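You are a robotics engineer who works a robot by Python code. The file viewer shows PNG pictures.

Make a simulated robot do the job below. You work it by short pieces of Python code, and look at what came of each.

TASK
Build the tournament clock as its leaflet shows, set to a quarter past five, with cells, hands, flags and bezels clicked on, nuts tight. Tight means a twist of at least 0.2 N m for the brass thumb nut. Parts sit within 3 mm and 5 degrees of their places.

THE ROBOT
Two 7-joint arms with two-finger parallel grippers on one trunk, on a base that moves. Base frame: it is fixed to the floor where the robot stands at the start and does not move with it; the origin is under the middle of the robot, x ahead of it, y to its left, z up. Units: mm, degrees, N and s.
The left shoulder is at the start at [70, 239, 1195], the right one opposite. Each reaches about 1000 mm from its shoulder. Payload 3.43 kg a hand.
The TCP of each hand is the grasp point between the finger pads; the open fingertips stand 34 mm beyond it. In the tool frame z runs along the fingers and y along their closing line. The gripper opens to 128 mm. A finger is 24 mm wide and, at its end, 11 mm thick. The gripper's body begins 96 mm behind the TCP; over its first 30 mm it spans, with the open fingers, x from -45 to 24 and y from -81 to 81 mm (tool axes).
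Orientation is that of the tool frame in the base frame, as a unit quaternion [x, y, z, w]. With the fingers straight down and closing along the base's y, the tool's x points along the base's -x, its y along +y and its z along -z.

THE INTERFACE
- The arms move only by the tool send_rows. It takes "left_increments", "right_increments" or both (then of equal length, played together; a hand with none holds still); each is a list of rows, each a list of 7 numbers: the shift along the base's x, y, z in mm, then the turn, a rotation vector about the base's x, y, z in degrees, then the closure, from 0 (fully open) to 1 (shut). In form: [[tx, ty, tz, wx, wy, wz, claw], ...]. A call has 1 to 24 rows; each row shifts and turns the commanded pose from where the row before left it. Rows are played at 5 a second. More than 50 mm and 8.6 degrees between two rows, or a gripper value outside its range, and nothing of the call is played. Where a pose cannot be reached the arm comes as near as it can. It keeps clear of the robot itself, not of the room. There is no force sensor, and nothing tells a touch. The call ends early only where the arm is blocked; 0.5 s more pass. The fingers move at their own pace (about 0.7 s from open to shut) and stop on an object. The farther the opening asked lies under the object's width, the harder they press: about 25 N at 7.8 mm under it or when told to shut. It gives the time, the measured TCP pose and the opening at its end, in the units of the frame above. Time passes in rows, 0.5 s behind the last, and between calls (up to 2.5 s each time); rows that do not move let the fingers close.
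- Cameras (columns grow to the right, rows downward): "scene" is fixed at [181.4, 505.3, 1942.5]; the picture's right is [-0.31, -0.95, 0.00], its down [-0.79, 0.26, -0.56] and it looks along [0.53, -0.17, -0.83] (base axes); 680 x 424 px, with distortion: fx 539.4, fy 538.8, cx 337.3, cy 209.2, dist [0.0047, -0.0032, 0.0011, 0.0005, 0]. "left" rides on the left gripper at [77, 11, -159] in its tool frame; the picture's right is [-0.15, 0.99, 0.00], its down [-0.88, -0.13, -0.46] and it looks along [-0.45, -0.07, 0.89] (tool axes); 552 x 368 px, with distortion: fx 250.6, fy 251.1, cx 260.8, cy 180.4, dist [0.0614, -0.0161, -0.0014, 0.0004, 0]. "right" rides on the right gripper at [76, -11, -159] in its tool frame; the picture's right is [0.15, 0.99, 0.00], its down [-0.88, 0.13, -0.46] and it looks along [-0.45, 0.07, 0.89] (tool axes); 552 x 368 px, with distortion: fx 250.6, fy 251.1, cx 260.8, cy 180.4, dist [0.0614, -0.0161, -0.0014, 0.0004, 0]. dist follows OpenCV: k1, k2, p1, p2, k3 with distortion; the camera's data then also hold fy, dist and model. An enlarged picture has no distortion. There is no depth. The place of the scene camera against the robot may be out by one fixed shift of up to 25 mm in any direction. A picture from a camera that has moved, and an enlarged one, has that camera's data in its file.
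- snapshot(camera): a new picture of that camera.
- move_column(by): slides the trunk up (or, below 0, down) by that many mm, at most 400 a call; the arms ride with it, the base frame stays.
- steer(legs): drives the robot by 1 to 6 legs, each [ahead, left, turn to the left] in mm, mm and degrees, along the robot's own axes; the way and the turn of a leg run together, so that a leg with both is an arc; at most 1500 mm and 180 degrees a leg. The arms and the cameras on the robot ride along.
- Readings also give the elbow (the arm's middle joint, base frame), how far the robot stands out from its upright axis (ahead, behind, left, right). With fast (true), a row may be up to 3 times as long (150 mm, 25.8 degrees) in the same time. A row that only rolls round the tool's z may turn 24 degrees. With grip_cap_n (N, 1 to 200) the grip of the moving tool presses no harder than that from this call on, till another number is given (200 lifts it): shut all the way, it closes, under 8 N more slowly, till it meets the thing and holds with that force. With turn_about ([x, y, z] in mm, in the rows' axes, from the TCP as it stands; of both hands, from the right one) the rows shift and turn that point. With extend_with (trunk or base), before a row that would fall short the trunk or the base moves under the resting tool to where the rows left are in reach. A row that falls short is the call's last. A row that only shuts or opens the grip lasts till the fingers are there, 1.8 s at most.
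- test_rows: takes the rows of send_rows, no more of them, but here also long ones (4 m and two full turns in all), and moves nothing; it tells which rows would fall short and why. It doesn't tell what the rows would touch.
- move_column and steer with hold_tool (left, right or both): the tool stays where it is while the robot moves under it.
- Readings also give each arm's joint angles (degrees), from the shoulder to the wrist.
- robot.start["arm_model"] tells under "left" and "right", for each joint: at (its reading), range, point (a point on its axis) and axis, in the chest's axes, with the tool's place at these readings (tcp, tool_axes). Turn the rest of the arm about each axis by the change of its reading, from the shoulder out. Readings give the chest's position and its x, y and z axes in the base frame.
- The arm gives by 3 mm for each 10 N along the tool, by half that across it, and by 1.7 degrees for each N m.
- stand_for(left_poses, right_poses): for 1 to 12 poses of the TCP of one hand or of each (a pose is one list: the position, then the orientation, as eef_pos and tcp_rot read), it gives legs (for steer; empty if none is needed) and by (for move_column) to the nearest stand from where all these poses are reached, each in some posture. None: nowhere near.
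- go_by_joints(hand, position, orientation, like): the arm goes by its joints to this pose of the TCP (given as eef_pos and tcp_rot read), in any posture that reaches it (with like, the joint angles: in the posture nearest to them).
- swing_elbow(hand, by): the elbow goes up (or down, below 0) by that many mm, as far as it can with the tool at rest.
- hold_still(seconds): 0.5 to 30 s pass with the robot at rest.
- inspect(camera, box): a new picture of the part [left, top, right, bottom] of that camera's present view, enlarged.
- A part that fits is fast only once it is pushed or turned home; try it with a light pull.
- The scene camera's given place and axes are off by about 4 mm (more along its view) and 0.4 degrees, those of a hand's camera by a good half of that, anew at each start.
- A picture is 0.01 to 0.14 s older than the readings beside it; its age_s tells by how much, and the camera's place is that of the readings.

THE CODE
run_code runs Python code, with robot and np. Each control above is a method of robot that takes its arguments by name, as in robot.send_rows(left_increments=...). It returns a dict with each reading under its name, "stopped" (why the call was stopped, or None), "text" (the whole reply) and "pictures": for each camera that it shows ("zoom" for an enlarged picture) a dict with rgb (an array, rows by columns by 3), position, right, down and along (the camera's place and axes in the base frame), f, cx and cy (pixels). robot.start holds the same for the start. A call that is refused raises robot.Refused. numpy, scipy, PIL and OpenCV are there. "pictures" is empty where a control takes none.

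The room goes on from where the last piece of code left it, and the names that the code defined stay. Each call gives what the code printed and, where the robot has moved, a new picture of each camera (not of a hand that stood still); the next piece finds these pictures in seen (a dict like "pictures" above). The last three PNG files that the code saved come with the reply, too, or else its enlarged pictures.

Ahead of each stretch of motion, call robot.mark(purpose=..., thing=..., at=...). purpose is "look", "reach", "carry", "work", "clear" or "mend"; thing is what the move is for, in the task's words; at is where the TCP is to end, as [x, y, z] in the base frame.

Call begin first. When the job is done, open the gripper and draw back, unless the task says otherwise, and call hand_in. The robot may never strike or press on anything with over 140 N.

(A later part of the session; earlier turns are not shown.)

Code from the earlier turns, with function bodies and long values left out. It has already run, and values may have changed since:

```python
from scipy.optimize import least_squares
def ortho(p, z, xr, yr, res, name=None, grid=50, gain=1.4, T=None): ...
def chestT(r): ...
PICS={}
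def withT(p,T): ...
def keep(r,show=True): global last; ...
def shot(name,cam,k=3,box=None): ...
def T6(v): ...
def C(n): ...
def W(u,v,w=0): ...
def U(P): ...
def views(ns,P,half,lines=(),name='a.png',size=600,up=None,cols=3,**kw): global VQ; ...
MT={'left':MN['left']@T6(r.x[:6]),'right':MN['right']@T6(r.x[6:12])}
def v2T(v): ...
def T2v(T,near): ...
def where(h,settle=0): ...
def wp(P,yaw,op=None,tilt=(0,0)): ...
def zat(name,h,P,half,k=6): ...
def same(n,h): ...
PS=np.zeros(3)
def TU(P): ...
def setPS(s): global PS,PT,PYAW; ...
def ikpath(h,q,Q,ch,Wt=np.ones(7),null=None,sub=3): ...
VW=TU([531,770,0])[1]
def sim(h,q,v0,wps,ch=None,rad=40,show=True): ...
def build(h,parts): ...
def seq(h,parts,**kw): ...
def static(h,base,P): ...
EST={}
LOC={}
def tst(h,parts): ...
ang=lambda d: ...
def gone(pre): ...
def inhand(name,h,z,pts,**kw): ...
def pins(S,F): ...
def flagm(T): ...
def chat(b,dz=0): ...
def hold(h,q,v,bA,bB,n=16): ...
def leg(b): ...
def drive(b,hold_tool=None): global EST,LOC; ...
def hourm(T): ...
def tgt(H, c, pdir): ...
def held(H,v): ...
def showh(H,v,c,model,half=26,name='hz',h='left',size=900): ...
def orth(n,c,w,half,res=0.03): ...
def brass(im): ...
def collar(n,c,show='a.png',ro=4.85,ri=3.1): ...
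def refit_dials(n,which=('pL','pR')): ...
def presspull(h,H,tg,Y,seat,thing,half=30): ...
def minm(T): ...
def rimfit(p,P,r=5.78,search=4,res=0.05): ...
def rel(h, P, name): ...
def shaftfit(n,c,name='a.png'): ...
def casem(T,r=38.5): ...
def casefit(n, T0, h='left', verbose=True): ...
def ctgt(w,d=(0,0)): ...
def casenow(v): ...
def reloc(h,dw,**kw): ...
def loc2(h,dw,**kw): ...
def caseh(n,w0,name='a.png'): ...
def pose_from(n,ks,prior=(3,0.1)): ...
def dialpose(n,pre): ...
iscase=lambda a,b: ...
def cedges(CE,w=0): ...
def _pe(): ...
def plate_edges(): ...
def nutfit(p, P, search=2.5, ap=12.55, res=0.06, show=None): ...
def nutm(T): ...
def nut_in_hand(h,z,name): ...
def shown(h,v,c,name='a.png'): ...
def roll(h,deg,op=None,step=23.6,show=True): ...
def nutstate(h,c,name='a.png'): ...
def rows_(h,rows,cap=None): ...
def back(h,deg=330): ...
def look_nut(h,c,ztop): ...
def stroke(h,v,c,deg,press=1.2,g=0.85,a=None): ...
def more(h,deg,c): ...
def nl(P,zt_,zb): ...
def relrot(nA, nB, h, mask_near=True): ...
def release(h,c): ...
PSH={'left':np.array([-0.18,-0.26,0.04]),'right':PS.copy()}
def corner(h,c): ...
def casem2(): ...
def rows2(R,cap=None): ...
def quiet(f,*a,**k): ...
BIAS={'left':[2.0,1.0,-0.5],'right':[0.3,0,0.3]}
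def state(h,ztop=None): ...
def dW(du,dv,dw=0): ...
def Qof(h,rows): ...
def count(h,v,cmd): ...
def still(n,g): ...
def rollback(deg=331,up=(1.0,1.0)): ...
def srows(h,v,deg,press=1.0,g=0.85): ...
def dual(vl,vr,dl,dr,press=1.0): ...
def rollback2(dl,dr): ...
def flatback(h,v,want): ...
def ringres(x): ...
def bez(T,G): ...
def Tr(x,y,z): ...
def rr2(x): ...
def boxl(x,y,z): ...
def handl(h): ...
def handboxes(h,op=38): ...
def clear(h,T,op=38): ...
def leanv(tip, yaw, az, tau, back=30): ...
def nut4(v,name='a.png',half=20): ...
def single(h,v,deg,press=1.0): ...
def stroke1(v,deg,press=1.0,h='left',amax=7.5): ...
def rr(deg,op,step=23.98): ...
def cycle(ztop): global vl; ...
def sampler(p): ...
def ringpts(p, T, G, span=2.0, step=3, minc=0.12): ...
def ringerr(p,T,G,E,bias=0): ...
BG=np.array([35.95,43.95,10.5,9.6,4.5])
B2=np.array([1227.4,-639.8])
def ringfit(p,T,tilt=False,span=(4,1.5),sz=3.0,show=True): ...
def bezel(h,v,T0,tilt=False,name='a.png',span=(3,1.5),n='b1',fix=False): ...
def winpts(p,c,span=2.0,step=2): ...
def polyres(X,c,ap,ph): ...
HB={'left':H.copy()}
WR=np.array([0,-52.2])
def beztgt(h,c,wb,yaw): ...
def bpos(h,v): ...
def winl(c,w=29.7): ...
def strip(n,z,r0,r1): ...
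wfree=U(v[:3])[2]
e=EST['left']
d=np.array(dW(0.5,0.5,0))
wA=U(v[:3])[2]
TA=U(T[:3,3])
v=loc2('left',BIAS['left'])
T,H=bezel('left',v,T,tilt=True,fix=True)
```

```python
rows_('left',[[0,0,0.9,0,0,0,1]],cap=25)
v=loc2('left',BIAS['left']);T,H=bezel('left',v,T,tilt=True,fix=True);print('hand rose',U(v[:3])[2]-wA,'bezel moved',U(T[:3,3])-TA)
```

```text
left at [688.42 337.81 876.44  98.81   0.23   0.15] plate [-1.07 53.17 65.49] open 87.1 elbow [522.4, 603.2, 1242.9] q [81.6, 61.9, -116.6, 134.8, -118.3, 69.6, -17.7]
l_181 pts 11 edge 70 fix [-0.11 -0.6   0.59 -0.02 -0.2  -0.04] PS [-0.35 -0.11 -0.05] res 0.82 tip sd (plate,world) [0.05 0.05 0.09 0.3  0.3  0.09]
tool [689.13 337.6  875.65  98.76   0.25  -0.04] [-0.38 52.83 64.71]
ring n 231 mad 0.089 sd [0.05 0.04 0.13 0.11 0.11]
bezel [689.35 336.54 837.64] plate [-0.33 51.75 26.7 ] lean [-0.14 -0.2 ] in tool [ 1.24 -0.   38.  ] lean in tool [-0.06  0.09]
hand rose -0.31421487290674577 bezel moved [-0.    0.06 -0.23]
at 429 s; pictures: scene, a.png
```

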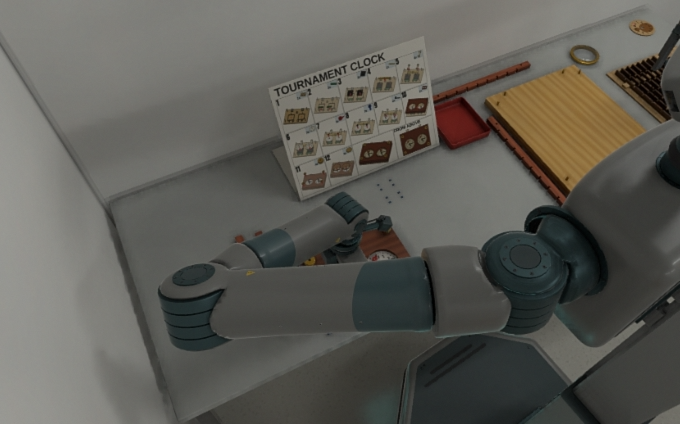

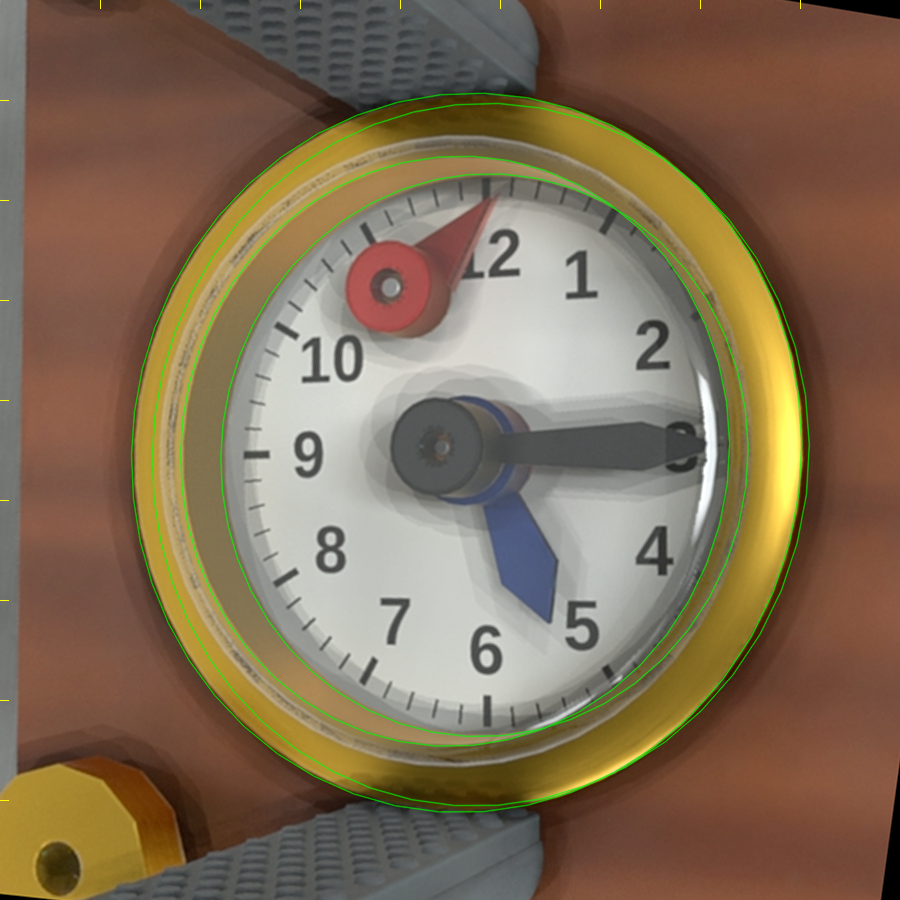

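```python
wB=U(v[:3])[2]
robot.mark(purpose='clear',thing='bezel',at=[700,430,960])
rows_('left',[[0,0,0,0,0,0,1-96/128]])
v=loc2('left',BIAS['left']);T,H=bezel('left',v,T,tilt=True,fix=True);print('spring-back',U(v[:3])[2]-wB,'bezel moved',U(T[:3,3])-TA)
PSH['left']=PS.copy();SEATFIT=U(T[:3,3])
```

```text
left at [688.76 337.48 878.62  98.79   0.07   0.04] plate [-0.77 52.76 67.67] open 95.9 elbow [524.0, 600.6, 1243.4] q [81.7, 61.9, -116.5, 134.9, -118.0, 69.8, -17.7]
l_182 pts 11 edge 68 fix [-0.29 -1.29  0.81 -0.16 -0.07 -0.02] PS [-0.38 -0.06 -0.02] res 0.84 tip sd (plate,world) [0.04 0.06 0.09 0.3  0.31 0.09]
tool [689.26 337.14 877.52  98.78   0.23  -0.03] [-0.28 52.32 66.58]
ring n 232 mad 0.071 sd [0.04 0.03 0.11 0.1  0.1 ]
bezel [689.25 336.54 837.75] plate [-0.38 51.72 26.81] lean [-0.2  -0.06] in tool [ 0.75  0.14 39.77] lean in tool [-0.2   0.15]
spring-back 1.8691543278721383 bezel moved [-0.05  0.03 -0.12]
at 429 s; pictures: scene, left, a.png
```

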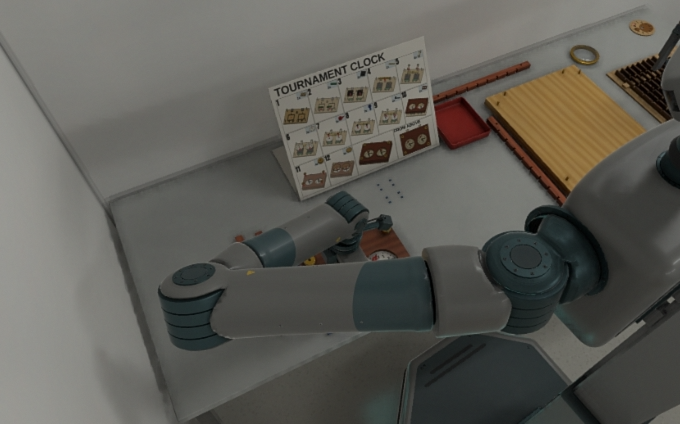

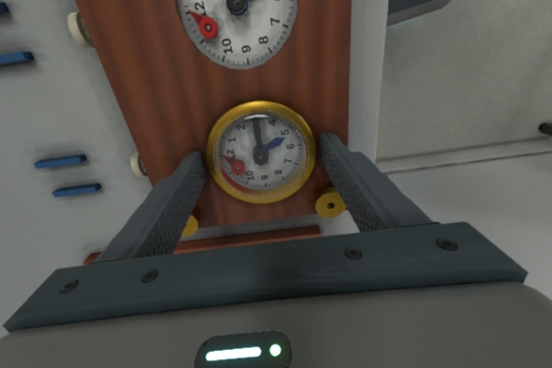

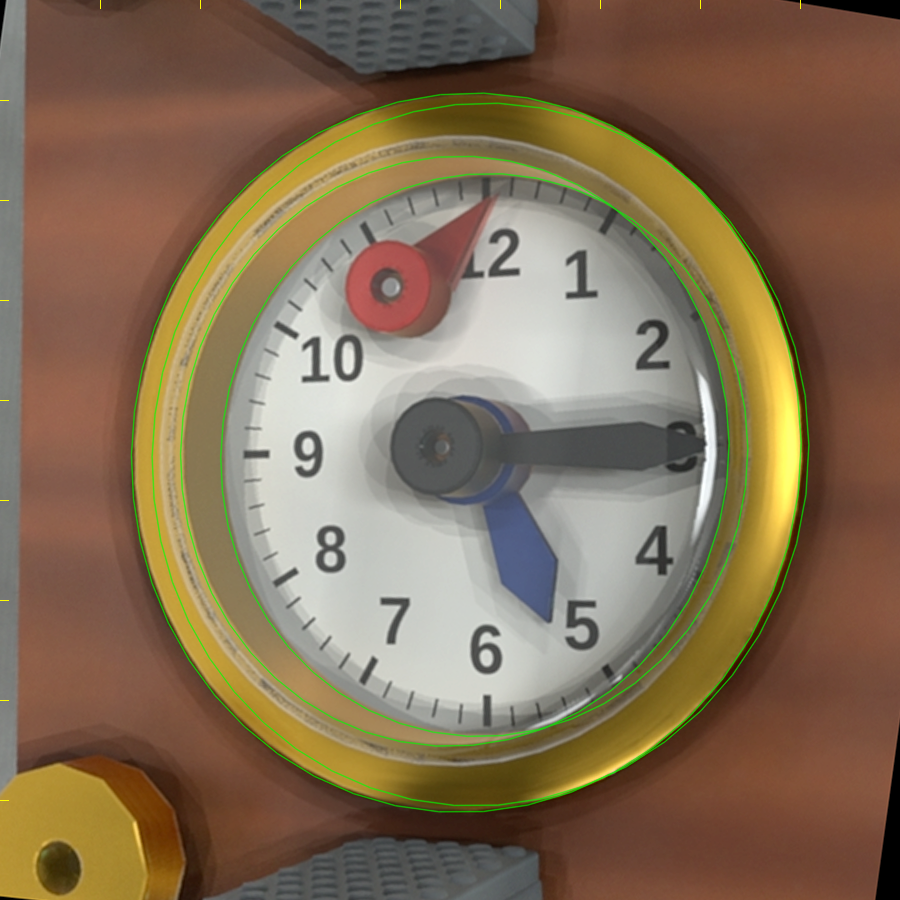

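```python
setPS(PSH['right'])
HB['right']=HB['left'].copy()
for b in ((490,-60,25),(495,-55,22),(505,-50,18),(480,-65,28)):
    print(b,static('right',(*b,100),[*B2,840]),static('right',(*b,100),W(*WR,64)))
    ch=chat(b);D=ch@np.linalg.inv(chestT(last));v0=T2v(D@v2T(EST['right'][:6]),EST['right'][3]+b[2]-15.5);print(' start',v0)
    q,vv=sim('right',last['right_joint angles'],v0,[wp([B2[0]-10,B2[1],885],-72),wp([*B2,840],-72)],ch=ch)
    q,vv=sim('right',q,vv,[wp([B2[0]-5,B2[1],900],-72),wp([1000,-380,925],-76),wp([900,-80,925],-80),wp(W(*WR,100),-81.4),wp(W(*WR,64),-81.4)],ch=ch,rad=80)
setPS(PSH['left'])
where('right');shot('rW','right',3,[276,60,552,300])
im=ortho(C('rW'),801,(1100,1380),(-780,-500),0.4,name='a.png')
```

```text
(490, -60, 25) 76/37 -18/96
 start [1129.98 -586.65  964.78  -70.39    0.03    0.02]
 q [  69.   76. -107.   49.  -68.   60. -115.] elbow [ 934. -573. 1235.] wall min 1307 end 1307 tightest j3 40 err 4 rows 6
 q [  67.  -10. -101.  106. -113.   90.   44.] elbow [ 953.    6. 1123.] wall min 737 end 738 tightest j4 0 err 4 rows 27
(495, -55, 22) 72/36 -21/95
 start [1106.54 -614.42  964.78  -73.39    0.03    0.02]
 q [  70.   73. -104.   48.  -71.   61. -115.] elbow [ 930. -574. 1228.] wall min 1307 end 1307 tightest j6 41 err 4 rows 7
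 q [  66.  -13. -102.  105. -114.   90.   43.] elbow [ 948.    1. 1120.] wall min 741 end 742 tightest j4 1 err 4 rows 27
(505, -50, 18) 67/36 -25/94
 start [1076.03 -650.72  964.78  -77.39    0.03    0.01]
 q [  70.   69. -102.   48.  -74.   63. -114.] elbow [ 925. -577. 1221.] wall min 1310 end 1310 tightest j6 41 err 4 rows 7
 q [  65.  -16. -102.  104. -114.   91.   42.] elbow [ 942.   -5. 1116.] wall min 746 end 747 tightest j4 2 err 4 rows 27
(480, -65, 28) 78/36 -14/97
 start [1146.67 -557.43  964.78  -67.39    0.03    0.02]
 q [  69.   79. -109.   48.  -65.   59. -117.] elbow [ 938. -566. 1239.] wall min 1301 end 1301 tightest j3 38 err 4 rows 7
 q [  68.   -7. -101.  106. -113.   89.   45.] elbow [ 956.    9. 1128.] wall min 734 end 735 tightest j4 0 err 4 rows 27
at 429 s; pictures: a.png
```

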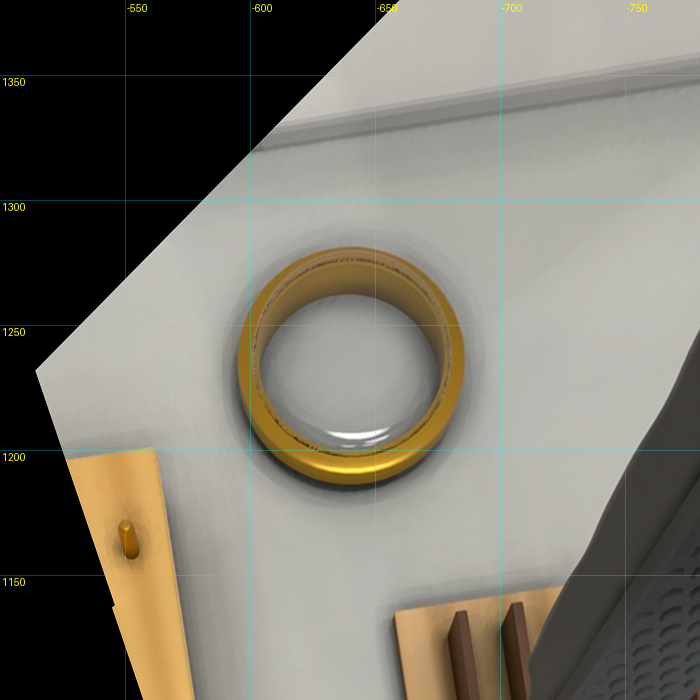

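```python
bF=(495,-55,22);e=EST['left']
P3=[([wp(e[:3]+[0,0,40],98.6,96),wp([715,535,965],95,128)],dict(rad=30))]
tst('left',P3)
robot.mark(purpose='clear',thing='bezel',at=[715,535,965])
v=seq('left',P3,doloc=False)
D=chat(bF)@np.linalg.inv(chestT(last));E_=(D@[*last['left_elbow'],1])[:3];print('left elbow after drive',E_,VW-TU(E_)[1]-81,'hand',(D@[*v[:3],1])[:3])
if v is not None and VW-TU(E_)[1]-81>40:
    robot.mark(purpose='reach',thing='bezel',at=[1227,-640,840]);drive(bF)
```

```text
left predicted q [  97.   80. -112.  116.  -96.   75.  -64.] elbow [ 397.  620. 1293.] wall min 47 tightest j4 7
every row is in reach
left predicted q [  97.   80. -112.  116.  -96.   75.  -64.] elbow [ 397.  620. 1293.] wall min 47 tightest j4 7
left at [716.06 536.33 968.09  95.37   0.06   0.07] plate [ 56.09 245.23 157.15] open 127.1 elbow [397.4, 624.6, 1291.5] q [93.6, 79.7, -109.2, 115.3, -96.2, 75.6, -64.0]
8 rows; miss(plate axes) [1.25 1.15 3.09 0.37 0.06 0.07]
left elbow after drive [ 414.65  619.34 1291.5 ] 50.45096120751003 hand [741.25 567.71 968.09]
leg [ 89.  -30.7   6.5]
left at [740.44 568.89 967.71 101.99   0.06   0.16] plate [ 85.08 273.76 156.77] open 127.1 elbow [416.5, 615.8, 1291.5] q [93.6, 79.7, -109.2, 115.4, -96.3, 75.6, -63.8]
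right at [1110.3  -612.87  964.11  -73.1     0.14    0.04] plate [ 273.52 -950.1   153.17] open 103.6 elbow [784.0, -662.5, 1294.8] q [82.2, 98.0, -98.4, 90.4, -88.6, 73.7, -92.8]
[494.6, -58.3, 22.0] [499.5, -57.3, 1293.6] 433.4
at 433 s; pictures: scene, right, left
```

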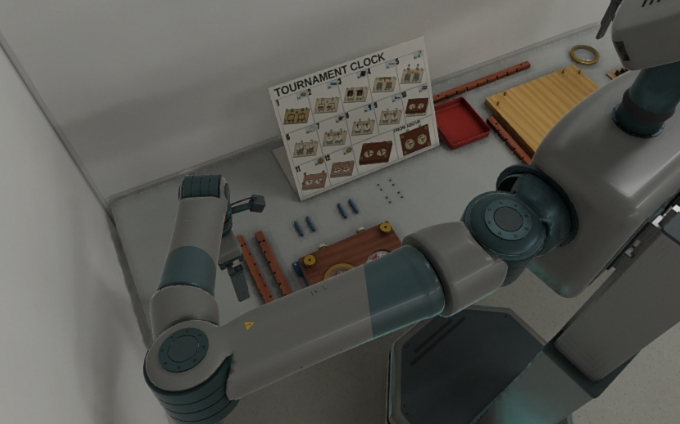

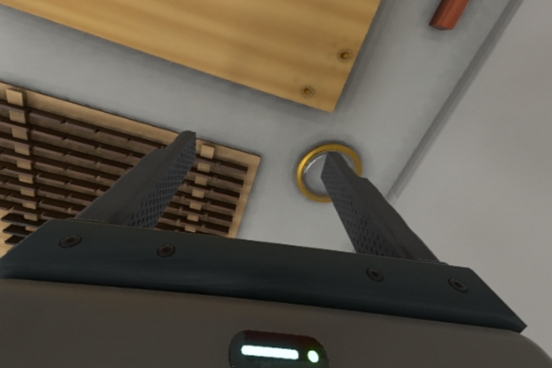

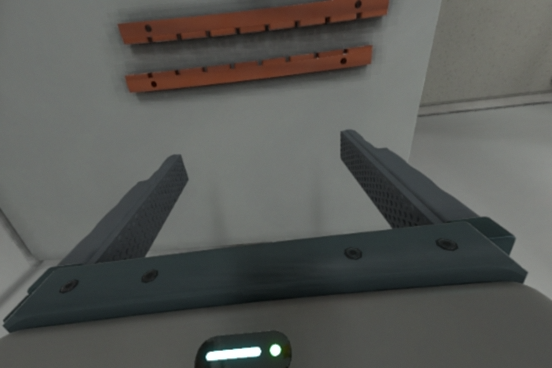

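```python
v=where('right');zat('b2','right',[*B2,806],60,k=4);p=C('b2');T=ringfit(p,Tr(*B2,800.6),span=(7,3,1.5),sz=1.0);print(T[:3,3])
views(['b2'],T[:3,3]+[0,0,6],56,bez(T,BG),size=700,name='a.png')
shot('rW','right',3,[276,0,552,260]);im=ortho(C('rW'),801,(1100,1380),(-740,-460),0.4,name='b.png')
```

```text
ring n 216 mad 0.050 sd [0.04 0.03 0.08 0.01 0.01]
[1226.51 -640.78  800.28]
at 433 s; pictures: a.png, b.png
```

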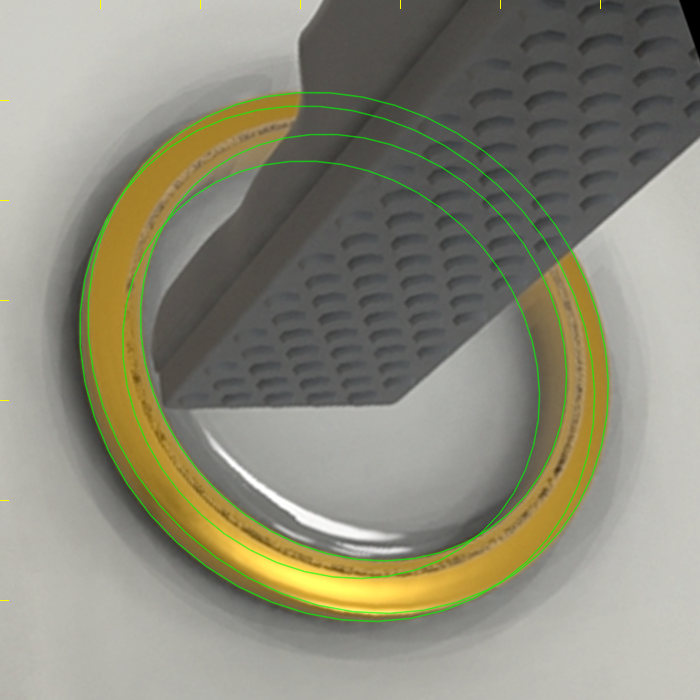

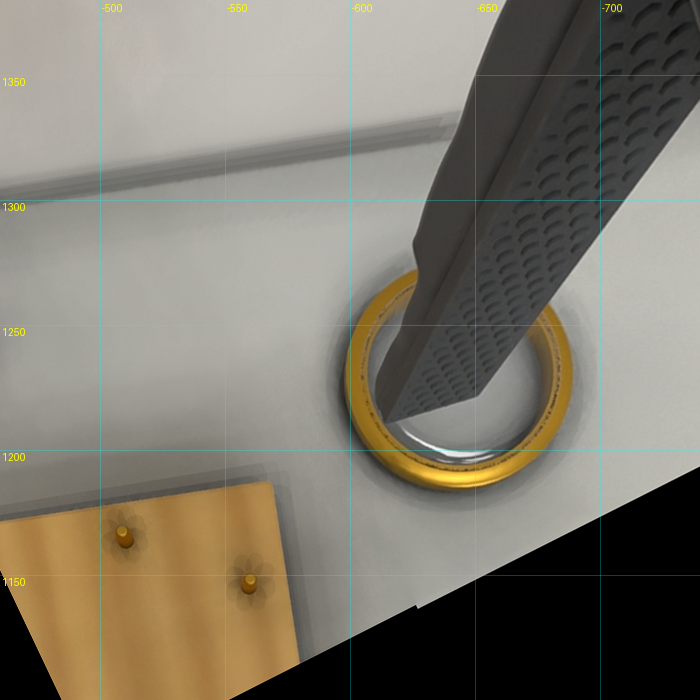

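```python
B2m=T[:3,3].copy();EST['right']=v.copy()
P4=[([wp([B2m[0]-14,B2m[1]+3,905],-81,104),wp([B2m[0]-0.5,B2m[1],864],-81.6,104)],dict(rad=30))]
v=seq('right',P4,doloc=False)
if v is not None: T,H=bezel('right',v,T,span=(6,3,1.5),n='b2');print(T[:3,3]-v[:3])
```

```text
right at [1224.28 -640.29  863.29  -81.63   -0.02    0.1 ] plate [ 382.1  -994.3    52.35] open 103.6 elbow [922.4, -581.8, 1243.0] q [70.5, 75.6, -101.5, 51.8, -73.6, 63.4, -103.6]
6 rows; miss(plate axes) [-1.64  0.74 -0.71 -0.03 -0.02  0.1 ]
ring n 230 mad 0.040 sd [0.02 0.02 0.05 0.01 0.01]
bezel [1224.13 -640.37  801.6 ] plate [ 381.93 -994.36   -9.35] lean [ 0.01 -0.  ] in tool [-0.05 -0.06 61.7 ] lean in tool [-0.01 -0.09]
[ -0.15  -0.08 -61.7 ]
at 435 s; pictures: scene, right, a.png
```

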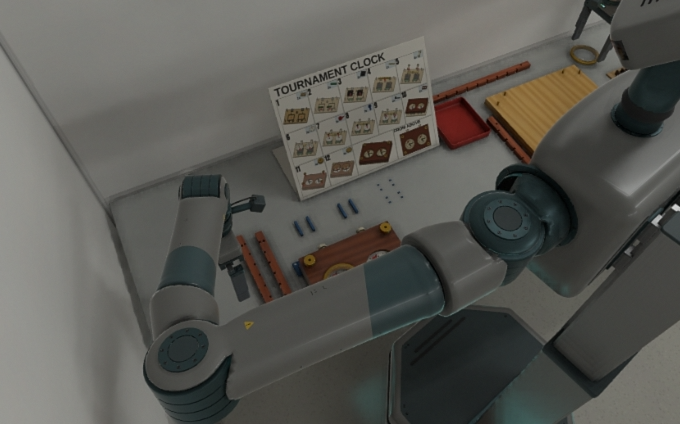

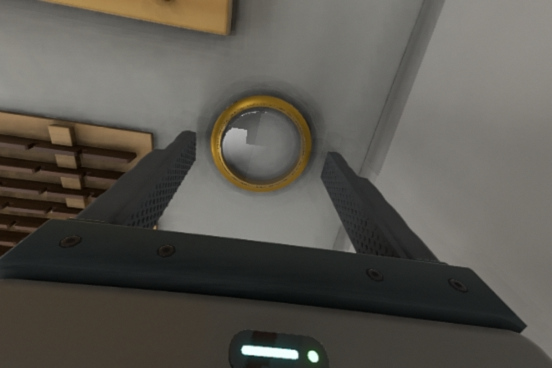

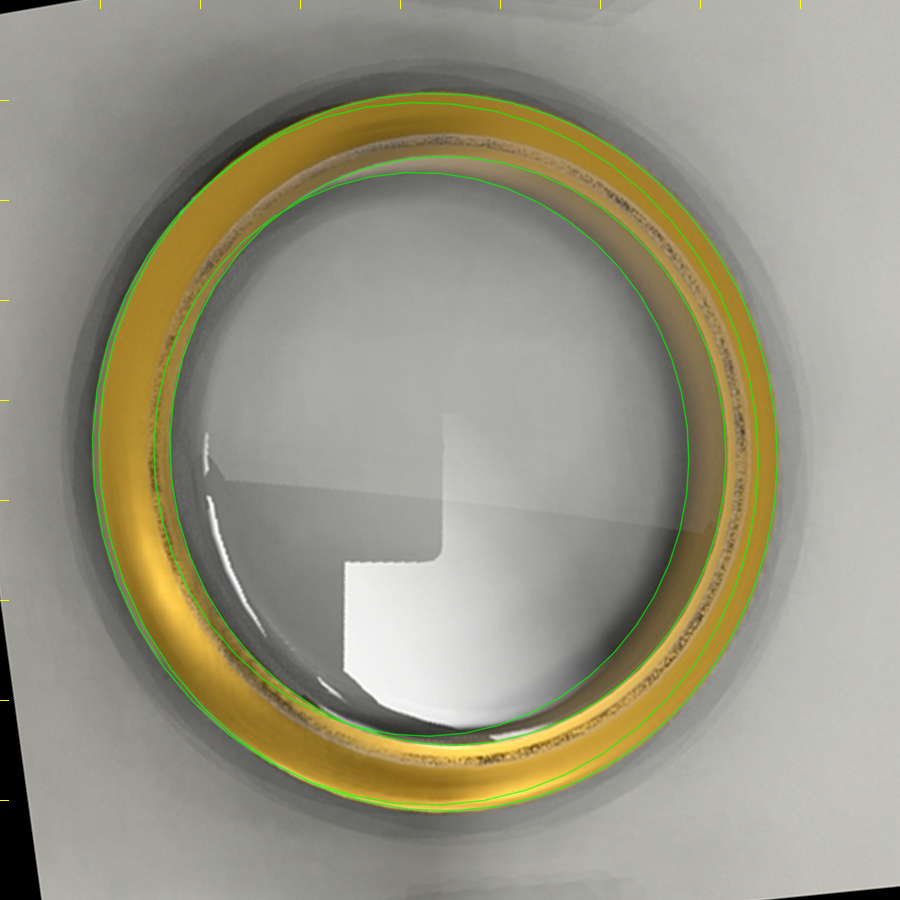

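```python
e=EST['right'];tg=e[:3]+(T[:3,3]+[0,0,39.3]-v[:3])
v=seq('right',[([wp(tg,-81.6,98,tilt=e[4:6]-0.8*v[4:6])],dict(n=3))],doloc=False,contact=True)
T,H=bezel('right',v,T,n='b2',span=(4,2,1.5))
```

```text
right at [1224.96 -641.47  842.5   -81.63    0.06    0.07] plate [ 382.6  -995.57   31.56] open 98.8 elbow [925.1, -578.9, 1233.4] q [67.7, 74.0, -101.4, 49.4, -71.6, 61.4, -105.1]
3 rows; miss(plate axes) [-0.57 -0.65  1.08 -0.03  0.04  0.12]
ring n 230 mad 0.036 sd [0.01 0.02 0.04 0.01 0.01]
bezel [1225.81 -640.92  800.98] plate [ 383.51 -995.16   -9.97] lean [ 0.01 -0.01] in tool [ 0.37  0.96 41.53] lean in tool [ 0.05 -0.05]
at 436 s; pictures: scene, right, a.png
```

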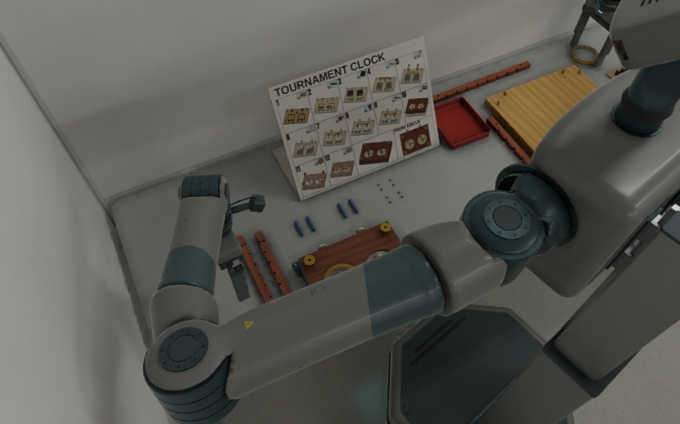

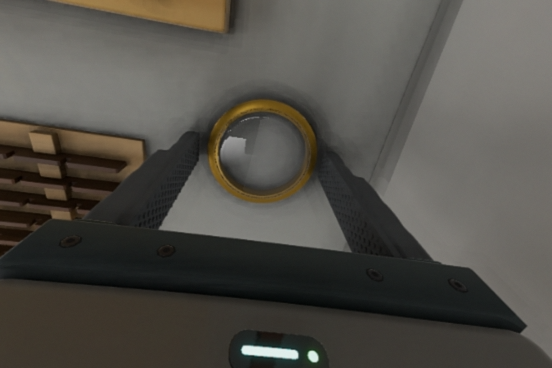

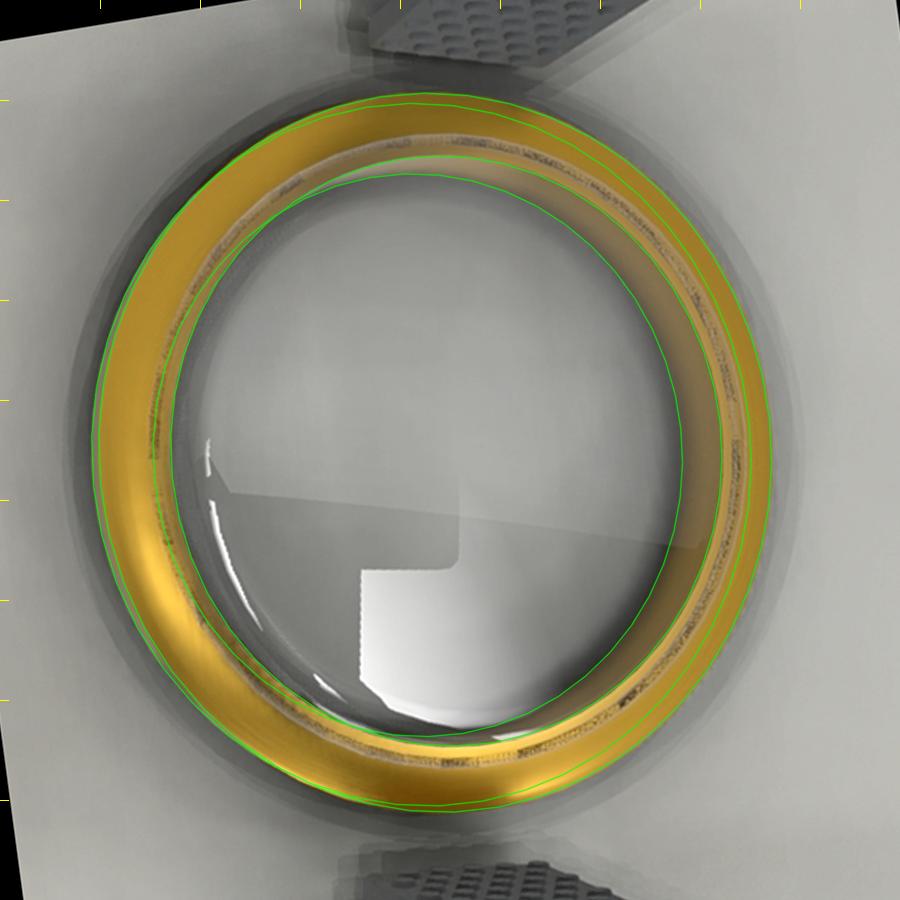

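```python
rows_('right',[[0.7,0.4,-2.0,0,0,0,1-95/128],[0,0,0,0,0,0,1-95/128],[0,0,0,0,0,0,1]],cap=25);v=where('right')
T,H=bezel('right',v,T,tilt=True,n='b2',span=(3,2,1.5));print(last['right_gripper_width'])
PICS['b2pick']=PICS['b2']
```

```text
right at [1225.92 -639.42  839.48  -81.59   -0.04   -0.08] plate [ 383.85 -993.69   28.54] open 84.9 elbow [927.0, -574.2, 1229.4] q [67.3, 73.8, -101.3, 49.2, -71.5, 61.0, -105.1]
ring n 234 mad 0.176 sd [0.03 0.05 0.11 0.14 0.15]
bezel [1226.17 -640.51  800.39] plate [ 383.93 -994.81  -10.55] lean [ 0.45 -1.1 ] in tool [-1.08  0.04 39.09] lean in tool [-1.21  0.36]
84.9
at 438 s; pictures: scene, right, a.png
```

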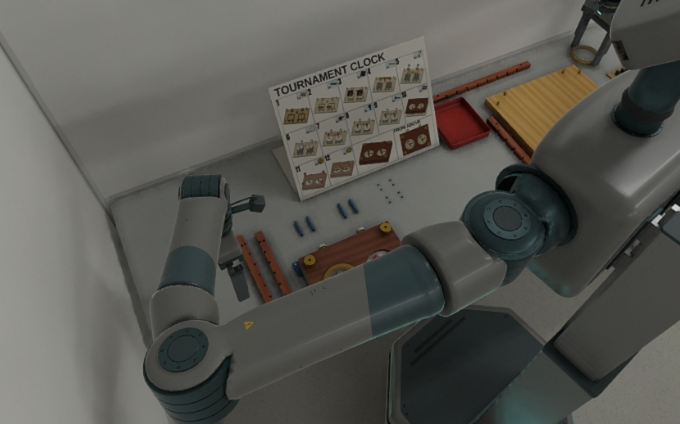

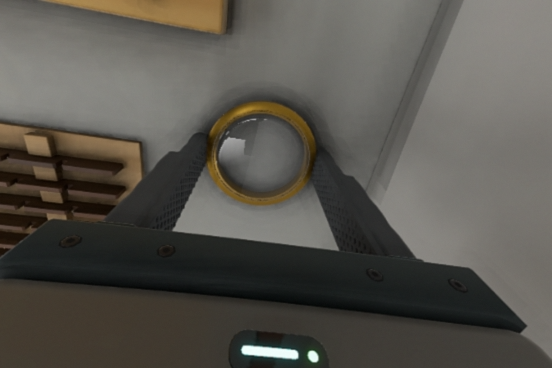

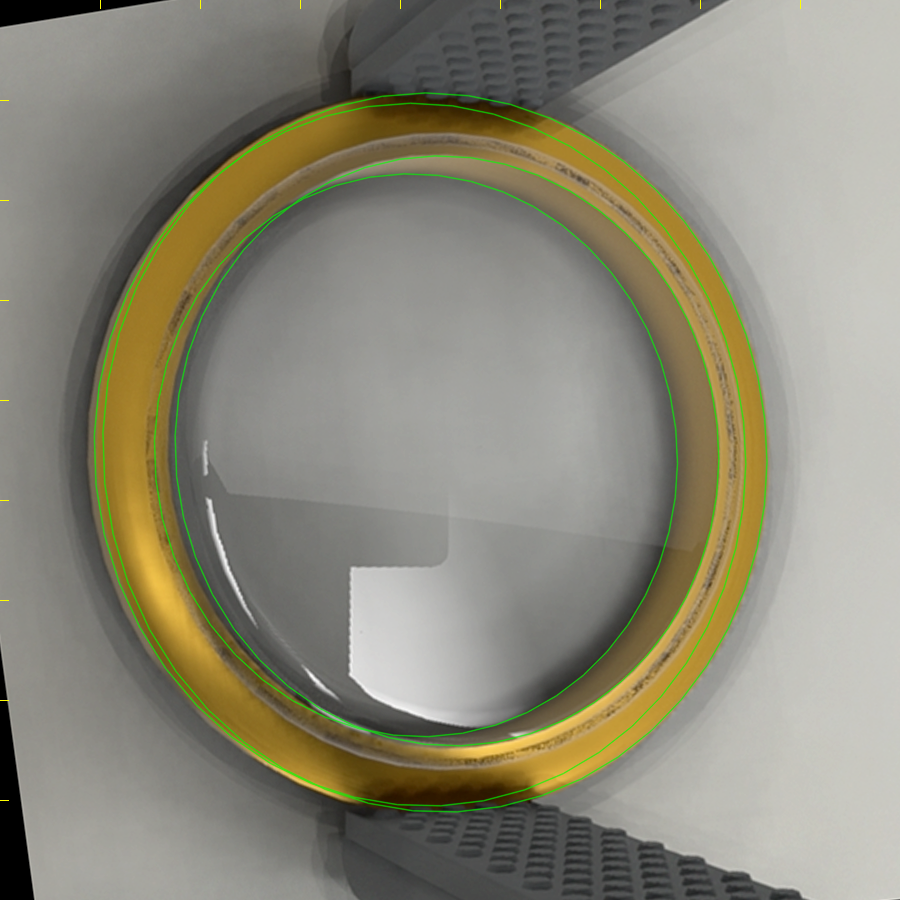

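```python
def ringbest(p,T0,tilt=True,drop_near=True):
    # outer edge on the far side and flanks, inner top edge on the near side; near outer edge is left out (ambiguous)
    T=T0.copy()
    for sp in (3,2,1.3):
        E=ringpts(p,T,BG,sp,step=2);E=[x for x in E if x[0] in('ot','it')]
        def res(x): return np.r_[ringerr(p,T@T6(np.r_[x[:5],0]),BG,E)/0.1,x[2]/3,x[3:5]/(2 if tilt else 0.01)]
        r=least_squares(res,np.zeros(5),loss='cauchy');T=T@T6(np.r_[r.x,0])
    print('ring n',len(E),'mad %.3f'%(np.median(np.abs(r.fun))*0.1),'sd',np.sqrt(np.diag(np.linalg.inv(r.jac.T@r.jac))).round(2));return T
p=C('b2');T0=Tr(*T[:3,3])
for tl_ in (False,True):
    T=ringbest(p,T0,tl_);H=np.linalg.inv(v2T(v))@T;print(T[:3,3],np.degrees(T[:2,2]),'in tool',H[:3,3],np.degrees(H[:2,2]))
    if not tl_: HB['right']=H.copy();Tf=T.copy()
views(['b2'],Tf[:3,3]+[0,0,6],52,bez(Tf,BG),size=1000,name='a.png')
```

```text
ring n 176 mad 0.035 sd [0.02 0.02 0.05 0.01 0.01]
[1226.   -639.97  800.72] [ 0. -0.] in tool [-0.52 -0.05 38.76] [-0.05  0.08]
ring n 176 mad 0.034 sd [0.02 0.05 0.11 0.1  0.08]
[1225.98 -639.91  800.86] [ 0.07 -0.13] in tool [-0.46 -0.05 38.62] [-0.19  0.12]
at 438 s; pictures: a.png
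```

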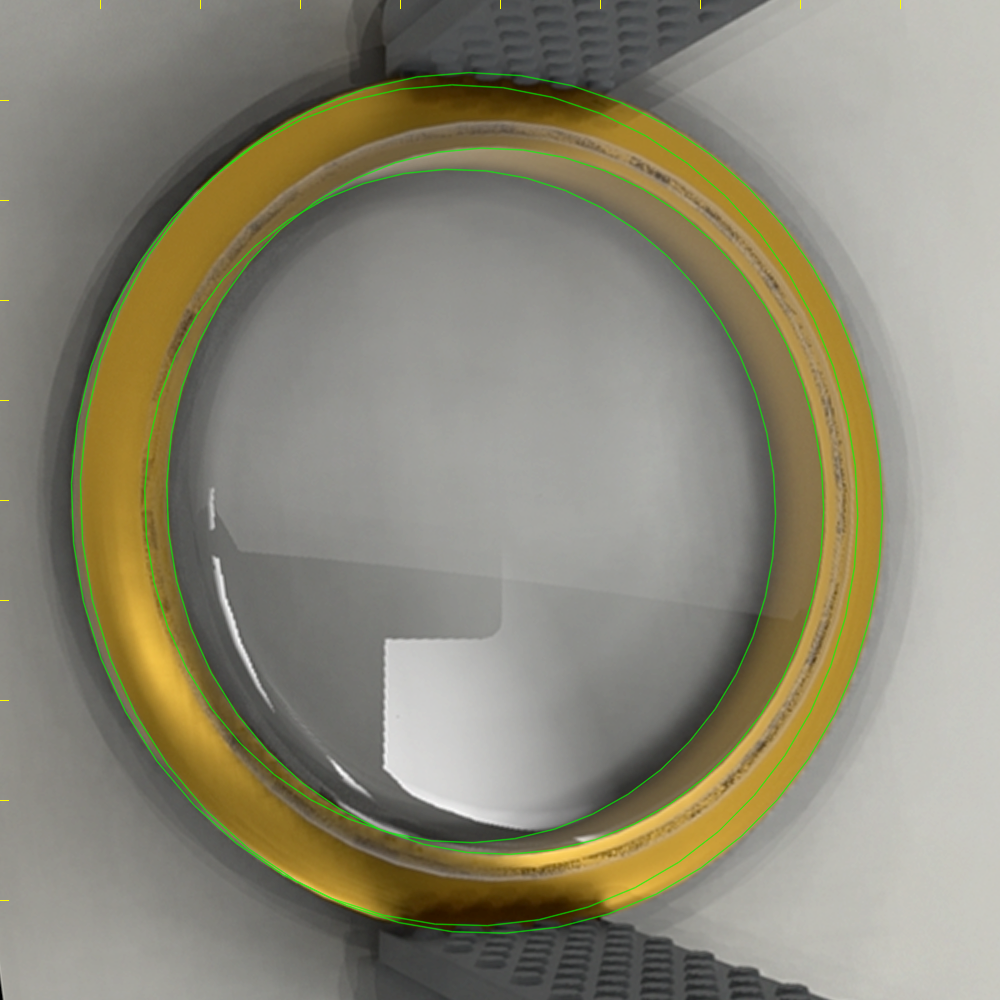

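```python
setPS(PSH['left']);e=EST['right']
vh=beztgt('right',WR,40.5,-81.4)
P5=[([wp([e[0]-4,e[1]+1,900],-81.5)],dict(n=2)),([wp([1030,-410,908],-81.5),wp([950,-110,908],-81.5),wp([800,110,912],-81.5),wp(vh[:3]+[8,-12,20],-81.4),wp(vh[:3],-81.4)],dict(rad=40,vmax=46))]
P5=[([wp([e[0]-6,e[1]+3,902],-81.5),wp([1030,-410,908],-81.5),wp([950,-110,908],-81.5),wp([800,110,912],-81.5),wp(vh[:3]+[8,-12,20],-81.4),wp(vh[:3],-81.4)],dict(rad=35,vmax=46))]
Q=build('right',P5);print(len(Q),np.round(Q[:4,:3]));print(np.array([U((v2T(q)@HB['right'])[:3,3]) for q in Q]).round(0)[-6:])
o=ikpath('right',last['right_joint angles'],Q,chestT(last),sub=2);print('j4 max',max(q[3] for q,_ in o),'j2 min',min(q[1] for q,_ in o))
tst('right',P5)
```

```text
27 [[1226. -640.  839.]
 [1225. -640.  849.]
 [1222. -638.  877.]
 [1199. -612.  903.]]
[[  81. -201.   62.]
 [  59. -161.   62.]
 [  37. -120.   61.]
 [  15.  -80.   59.]
 [   3.  -58.   48.]
 [   0.  -52.   40.]]
j4 max 136.27966247947305 j2 min -12.854497177464609
every row is in reach
at 438 s; pictures: scene
```

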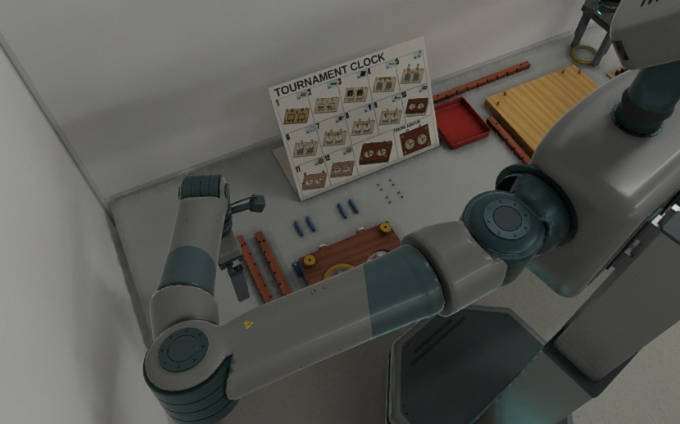

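```python
P5[0][1].update(vmax=49.5);Q=build('right',P5);print(len(Q),np.linalg.norm(np.diff(Q[:,:3],axis=0),axis=1).max())
robot.mark(purpose='carry',thing='bezel',at=[float(x) for x in beztgt('right',WR,25.6,-81.4)[:3]])
v=seq('right',P5,doloc=False)
def bezel(h,v,T0,tilt=False,name='a.png',span=None,n='b1',fix=False):
    zat(n,h,T0[:3,3]+[0,0,6],54,k=4)
    if fix: same(n,h)
    p=C(n);T=ringbest(p,T0,tilt);H=np.linalg.inv(v2T(v))@T
    print('bezel',T[:3,3],'plate',U(T[:3,3]),'lean',np.degrees(T[:2,2]),'in tool',H[:3,3],'lean in tool',np.degrees(H[:2,2]))
    views([n],T[:3,3]+[0,0,6],56,bez(T,BG),size=900,name=name);return T,H
if v is not None:
    v=loc2('right',[0,0,0],prior=(2.0,0.12));T,H=bezel('right',v,v2T(v)@HB['right'],tilt=True,fix=True,n='b2');print('by grip',bpos('right',v))
```

```text
25 49.49586716637989
right at [703.76 234.43 889.51 -81.58  -0.06  -0.09] plate [ -1.34 -51.41  78.57] open 84.9 elbow [951.3, 2.4, 1125.7] q [66.5, -12.7, -100.4, 106.5, -113.6, 91.9, 44.5]
24 rows; miss(plate axes) [-1.4   0.27 -0.69 -0.18 -0.06 -0.09]
r_183 pts 9 edge 68 fix [ 0.44 -1.52  0.16 -0.02 -0.01  0.07] PS [-0.63 -0.13 -0.06] res 0.81 tip sd (plate,world) [0.06 0.08 0.1  0.36 0.27 0.1 ]
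tool [703.81 235.73 888.7  -81.64  -0.07  -0.12] [ -0.82 -50.07  77.76]
ring n 152 mad 0.118 sd [0.05 0.07 0.2  0.25 0.21]
bezel [703.06 237.   851.7 ] plate [ -1.37 -48.69  40.76] lean [-2.69  2.79] in tool [ 1.42 -0.63 37.  ] lean in tool [ 3.07 -2.15]
by grip [ -0.8  -50.65  39.  ]
at 444 s; pictures: scene, right, a.png
```

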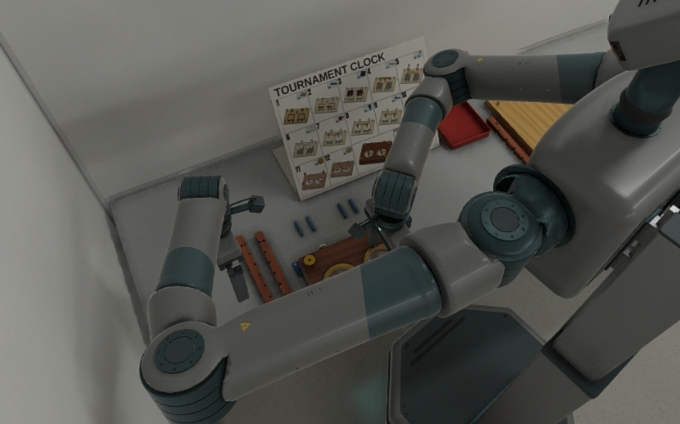

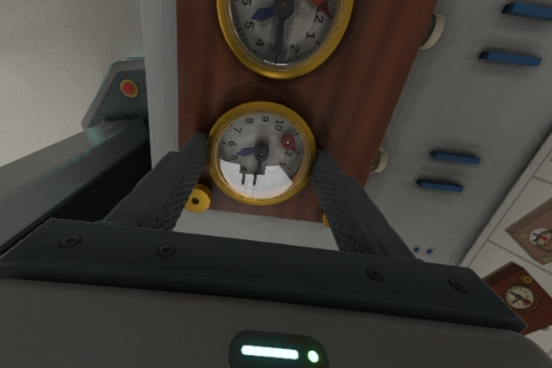

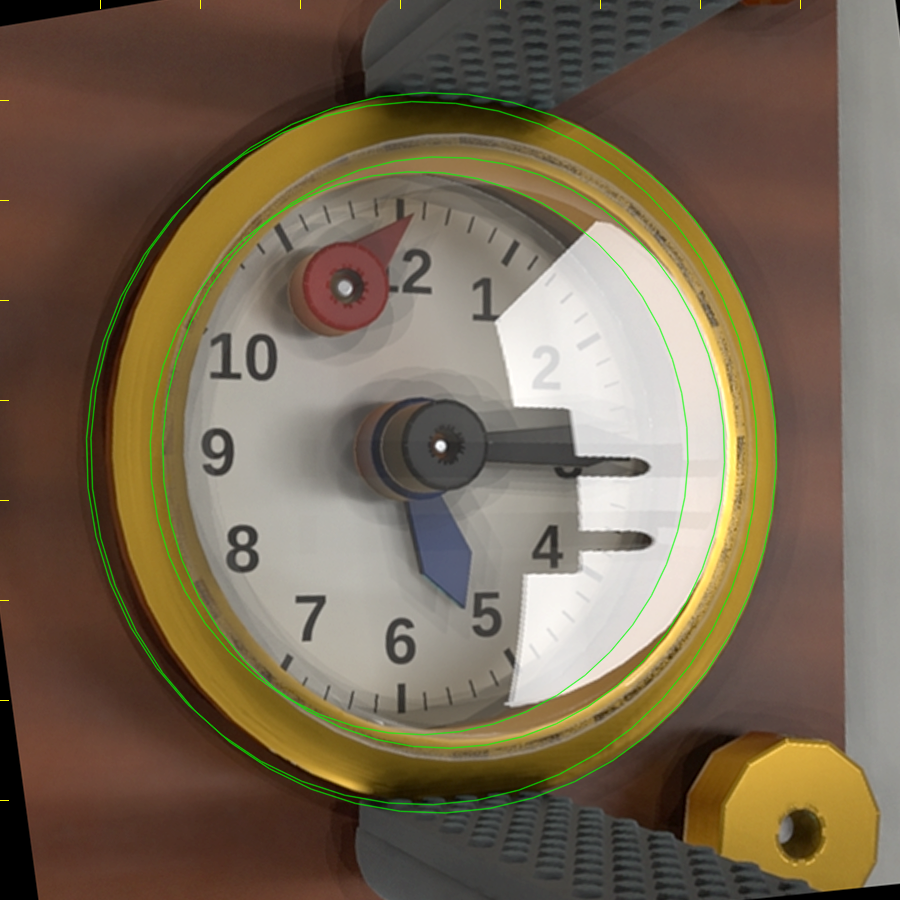

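```python
Hr=HB['right']
views([withT(PICS['b2pick'],MT['right']),withT(PICS['b2'],MT['right'])],(Hr@[0,0,6,1])[:3],52,bez(Hr,BG)[1:],size=1000,up=np.array([0,1,0.]),name='a.png')
```

```text
at 444 s; pictures: a.png
```

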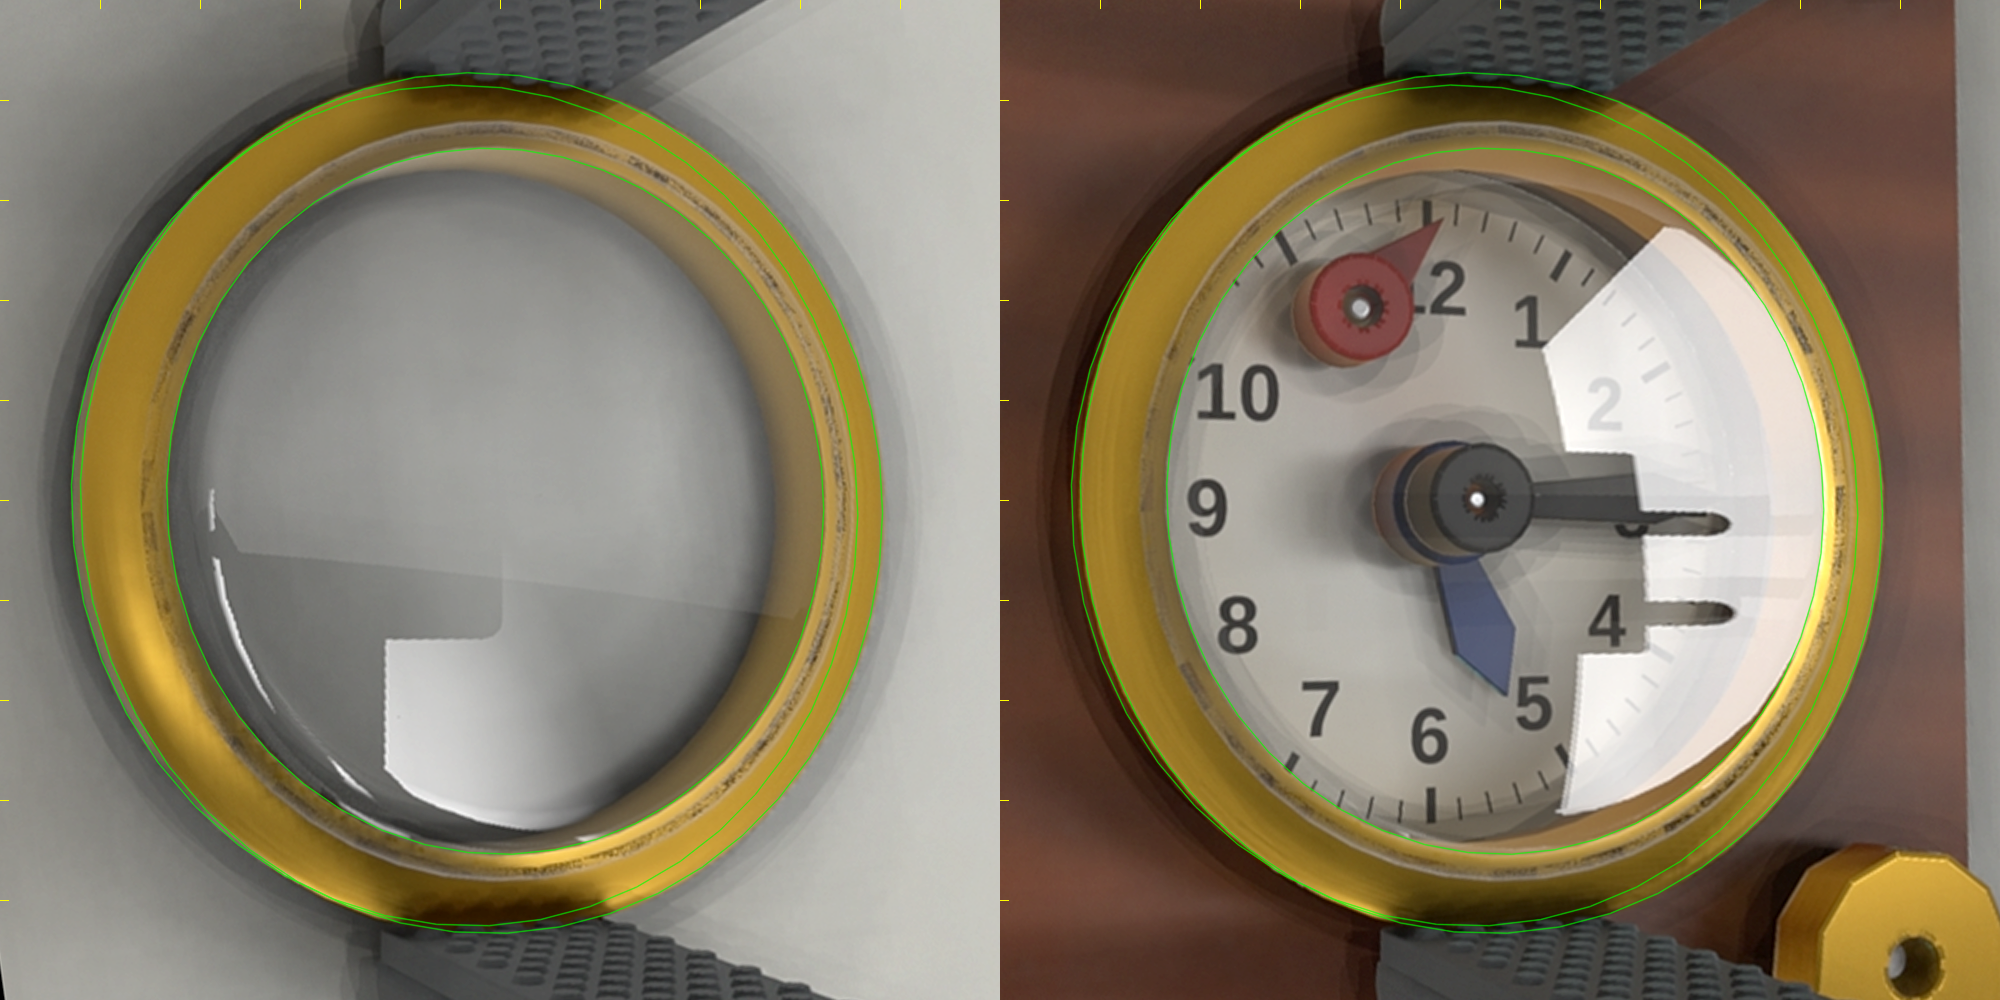

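```python
BIASR=[0,0.5,-0.3]
def rstate():
    v=loc2('right',BIASR,prior=(1.5,0.1));b=bpos('right',v);print('by grip',b,'tcp w %.2f'%U(v[:3])[2])
    zat('b2','right',W(*b)+[0,0,6],54,k=4);same('b2','right')
    views([withT(PICS['b2'],MT['right'])],(HB['right']@[0,0,6,1])[:3],52,bez(HB['right'],BG)[1:],size=900,up=np.array([0,1,0.]),name='a.png');return v,b
b=bpos('right',v);e=EST['right'];d=np.array(dW(-0.2-b[0],-52.1-b[1],31.6-b[2]))
v=seq('right',[([wp(e[:3]+d,-81.5,tilt=e[4:6]-0.6*v[4:6])],dict(n=2))],doloc=False,contact=True)
v,b=rstate()
```

```text
right at [706.4  233.1  881.8  -81.59  -0.21  -0.07] plate [  1.35 -53.05  70.86] open 84.9 elbow [952.2, 0.5, 1122.1] q [66.1, -12.3, -100.9, 106.3, -114.2, 91.4, 44.2]
2 rows; miss(plate axes) [ 0.76 -0.06 -0.83 -0.09 -0.24 -0.12]
r_184 pts 7 edge 68 fix [-0.85 -0.99 -1.11  0.08  0.02  0.04] PS [-0.72 -0.19 -0.07] res 0.78 tip sd (plate,world) [0.06 0.08 0.09 0.28 0.26 0.09]
tool [705.18 234.42 882.22 -81.62  -0.12  -0.08] [  0.44 -51.51  71.28]
by grip [  0.43 -52.12  32.52] tcp w 71.28
at 445 s; pictures: scene, right, a.png
```

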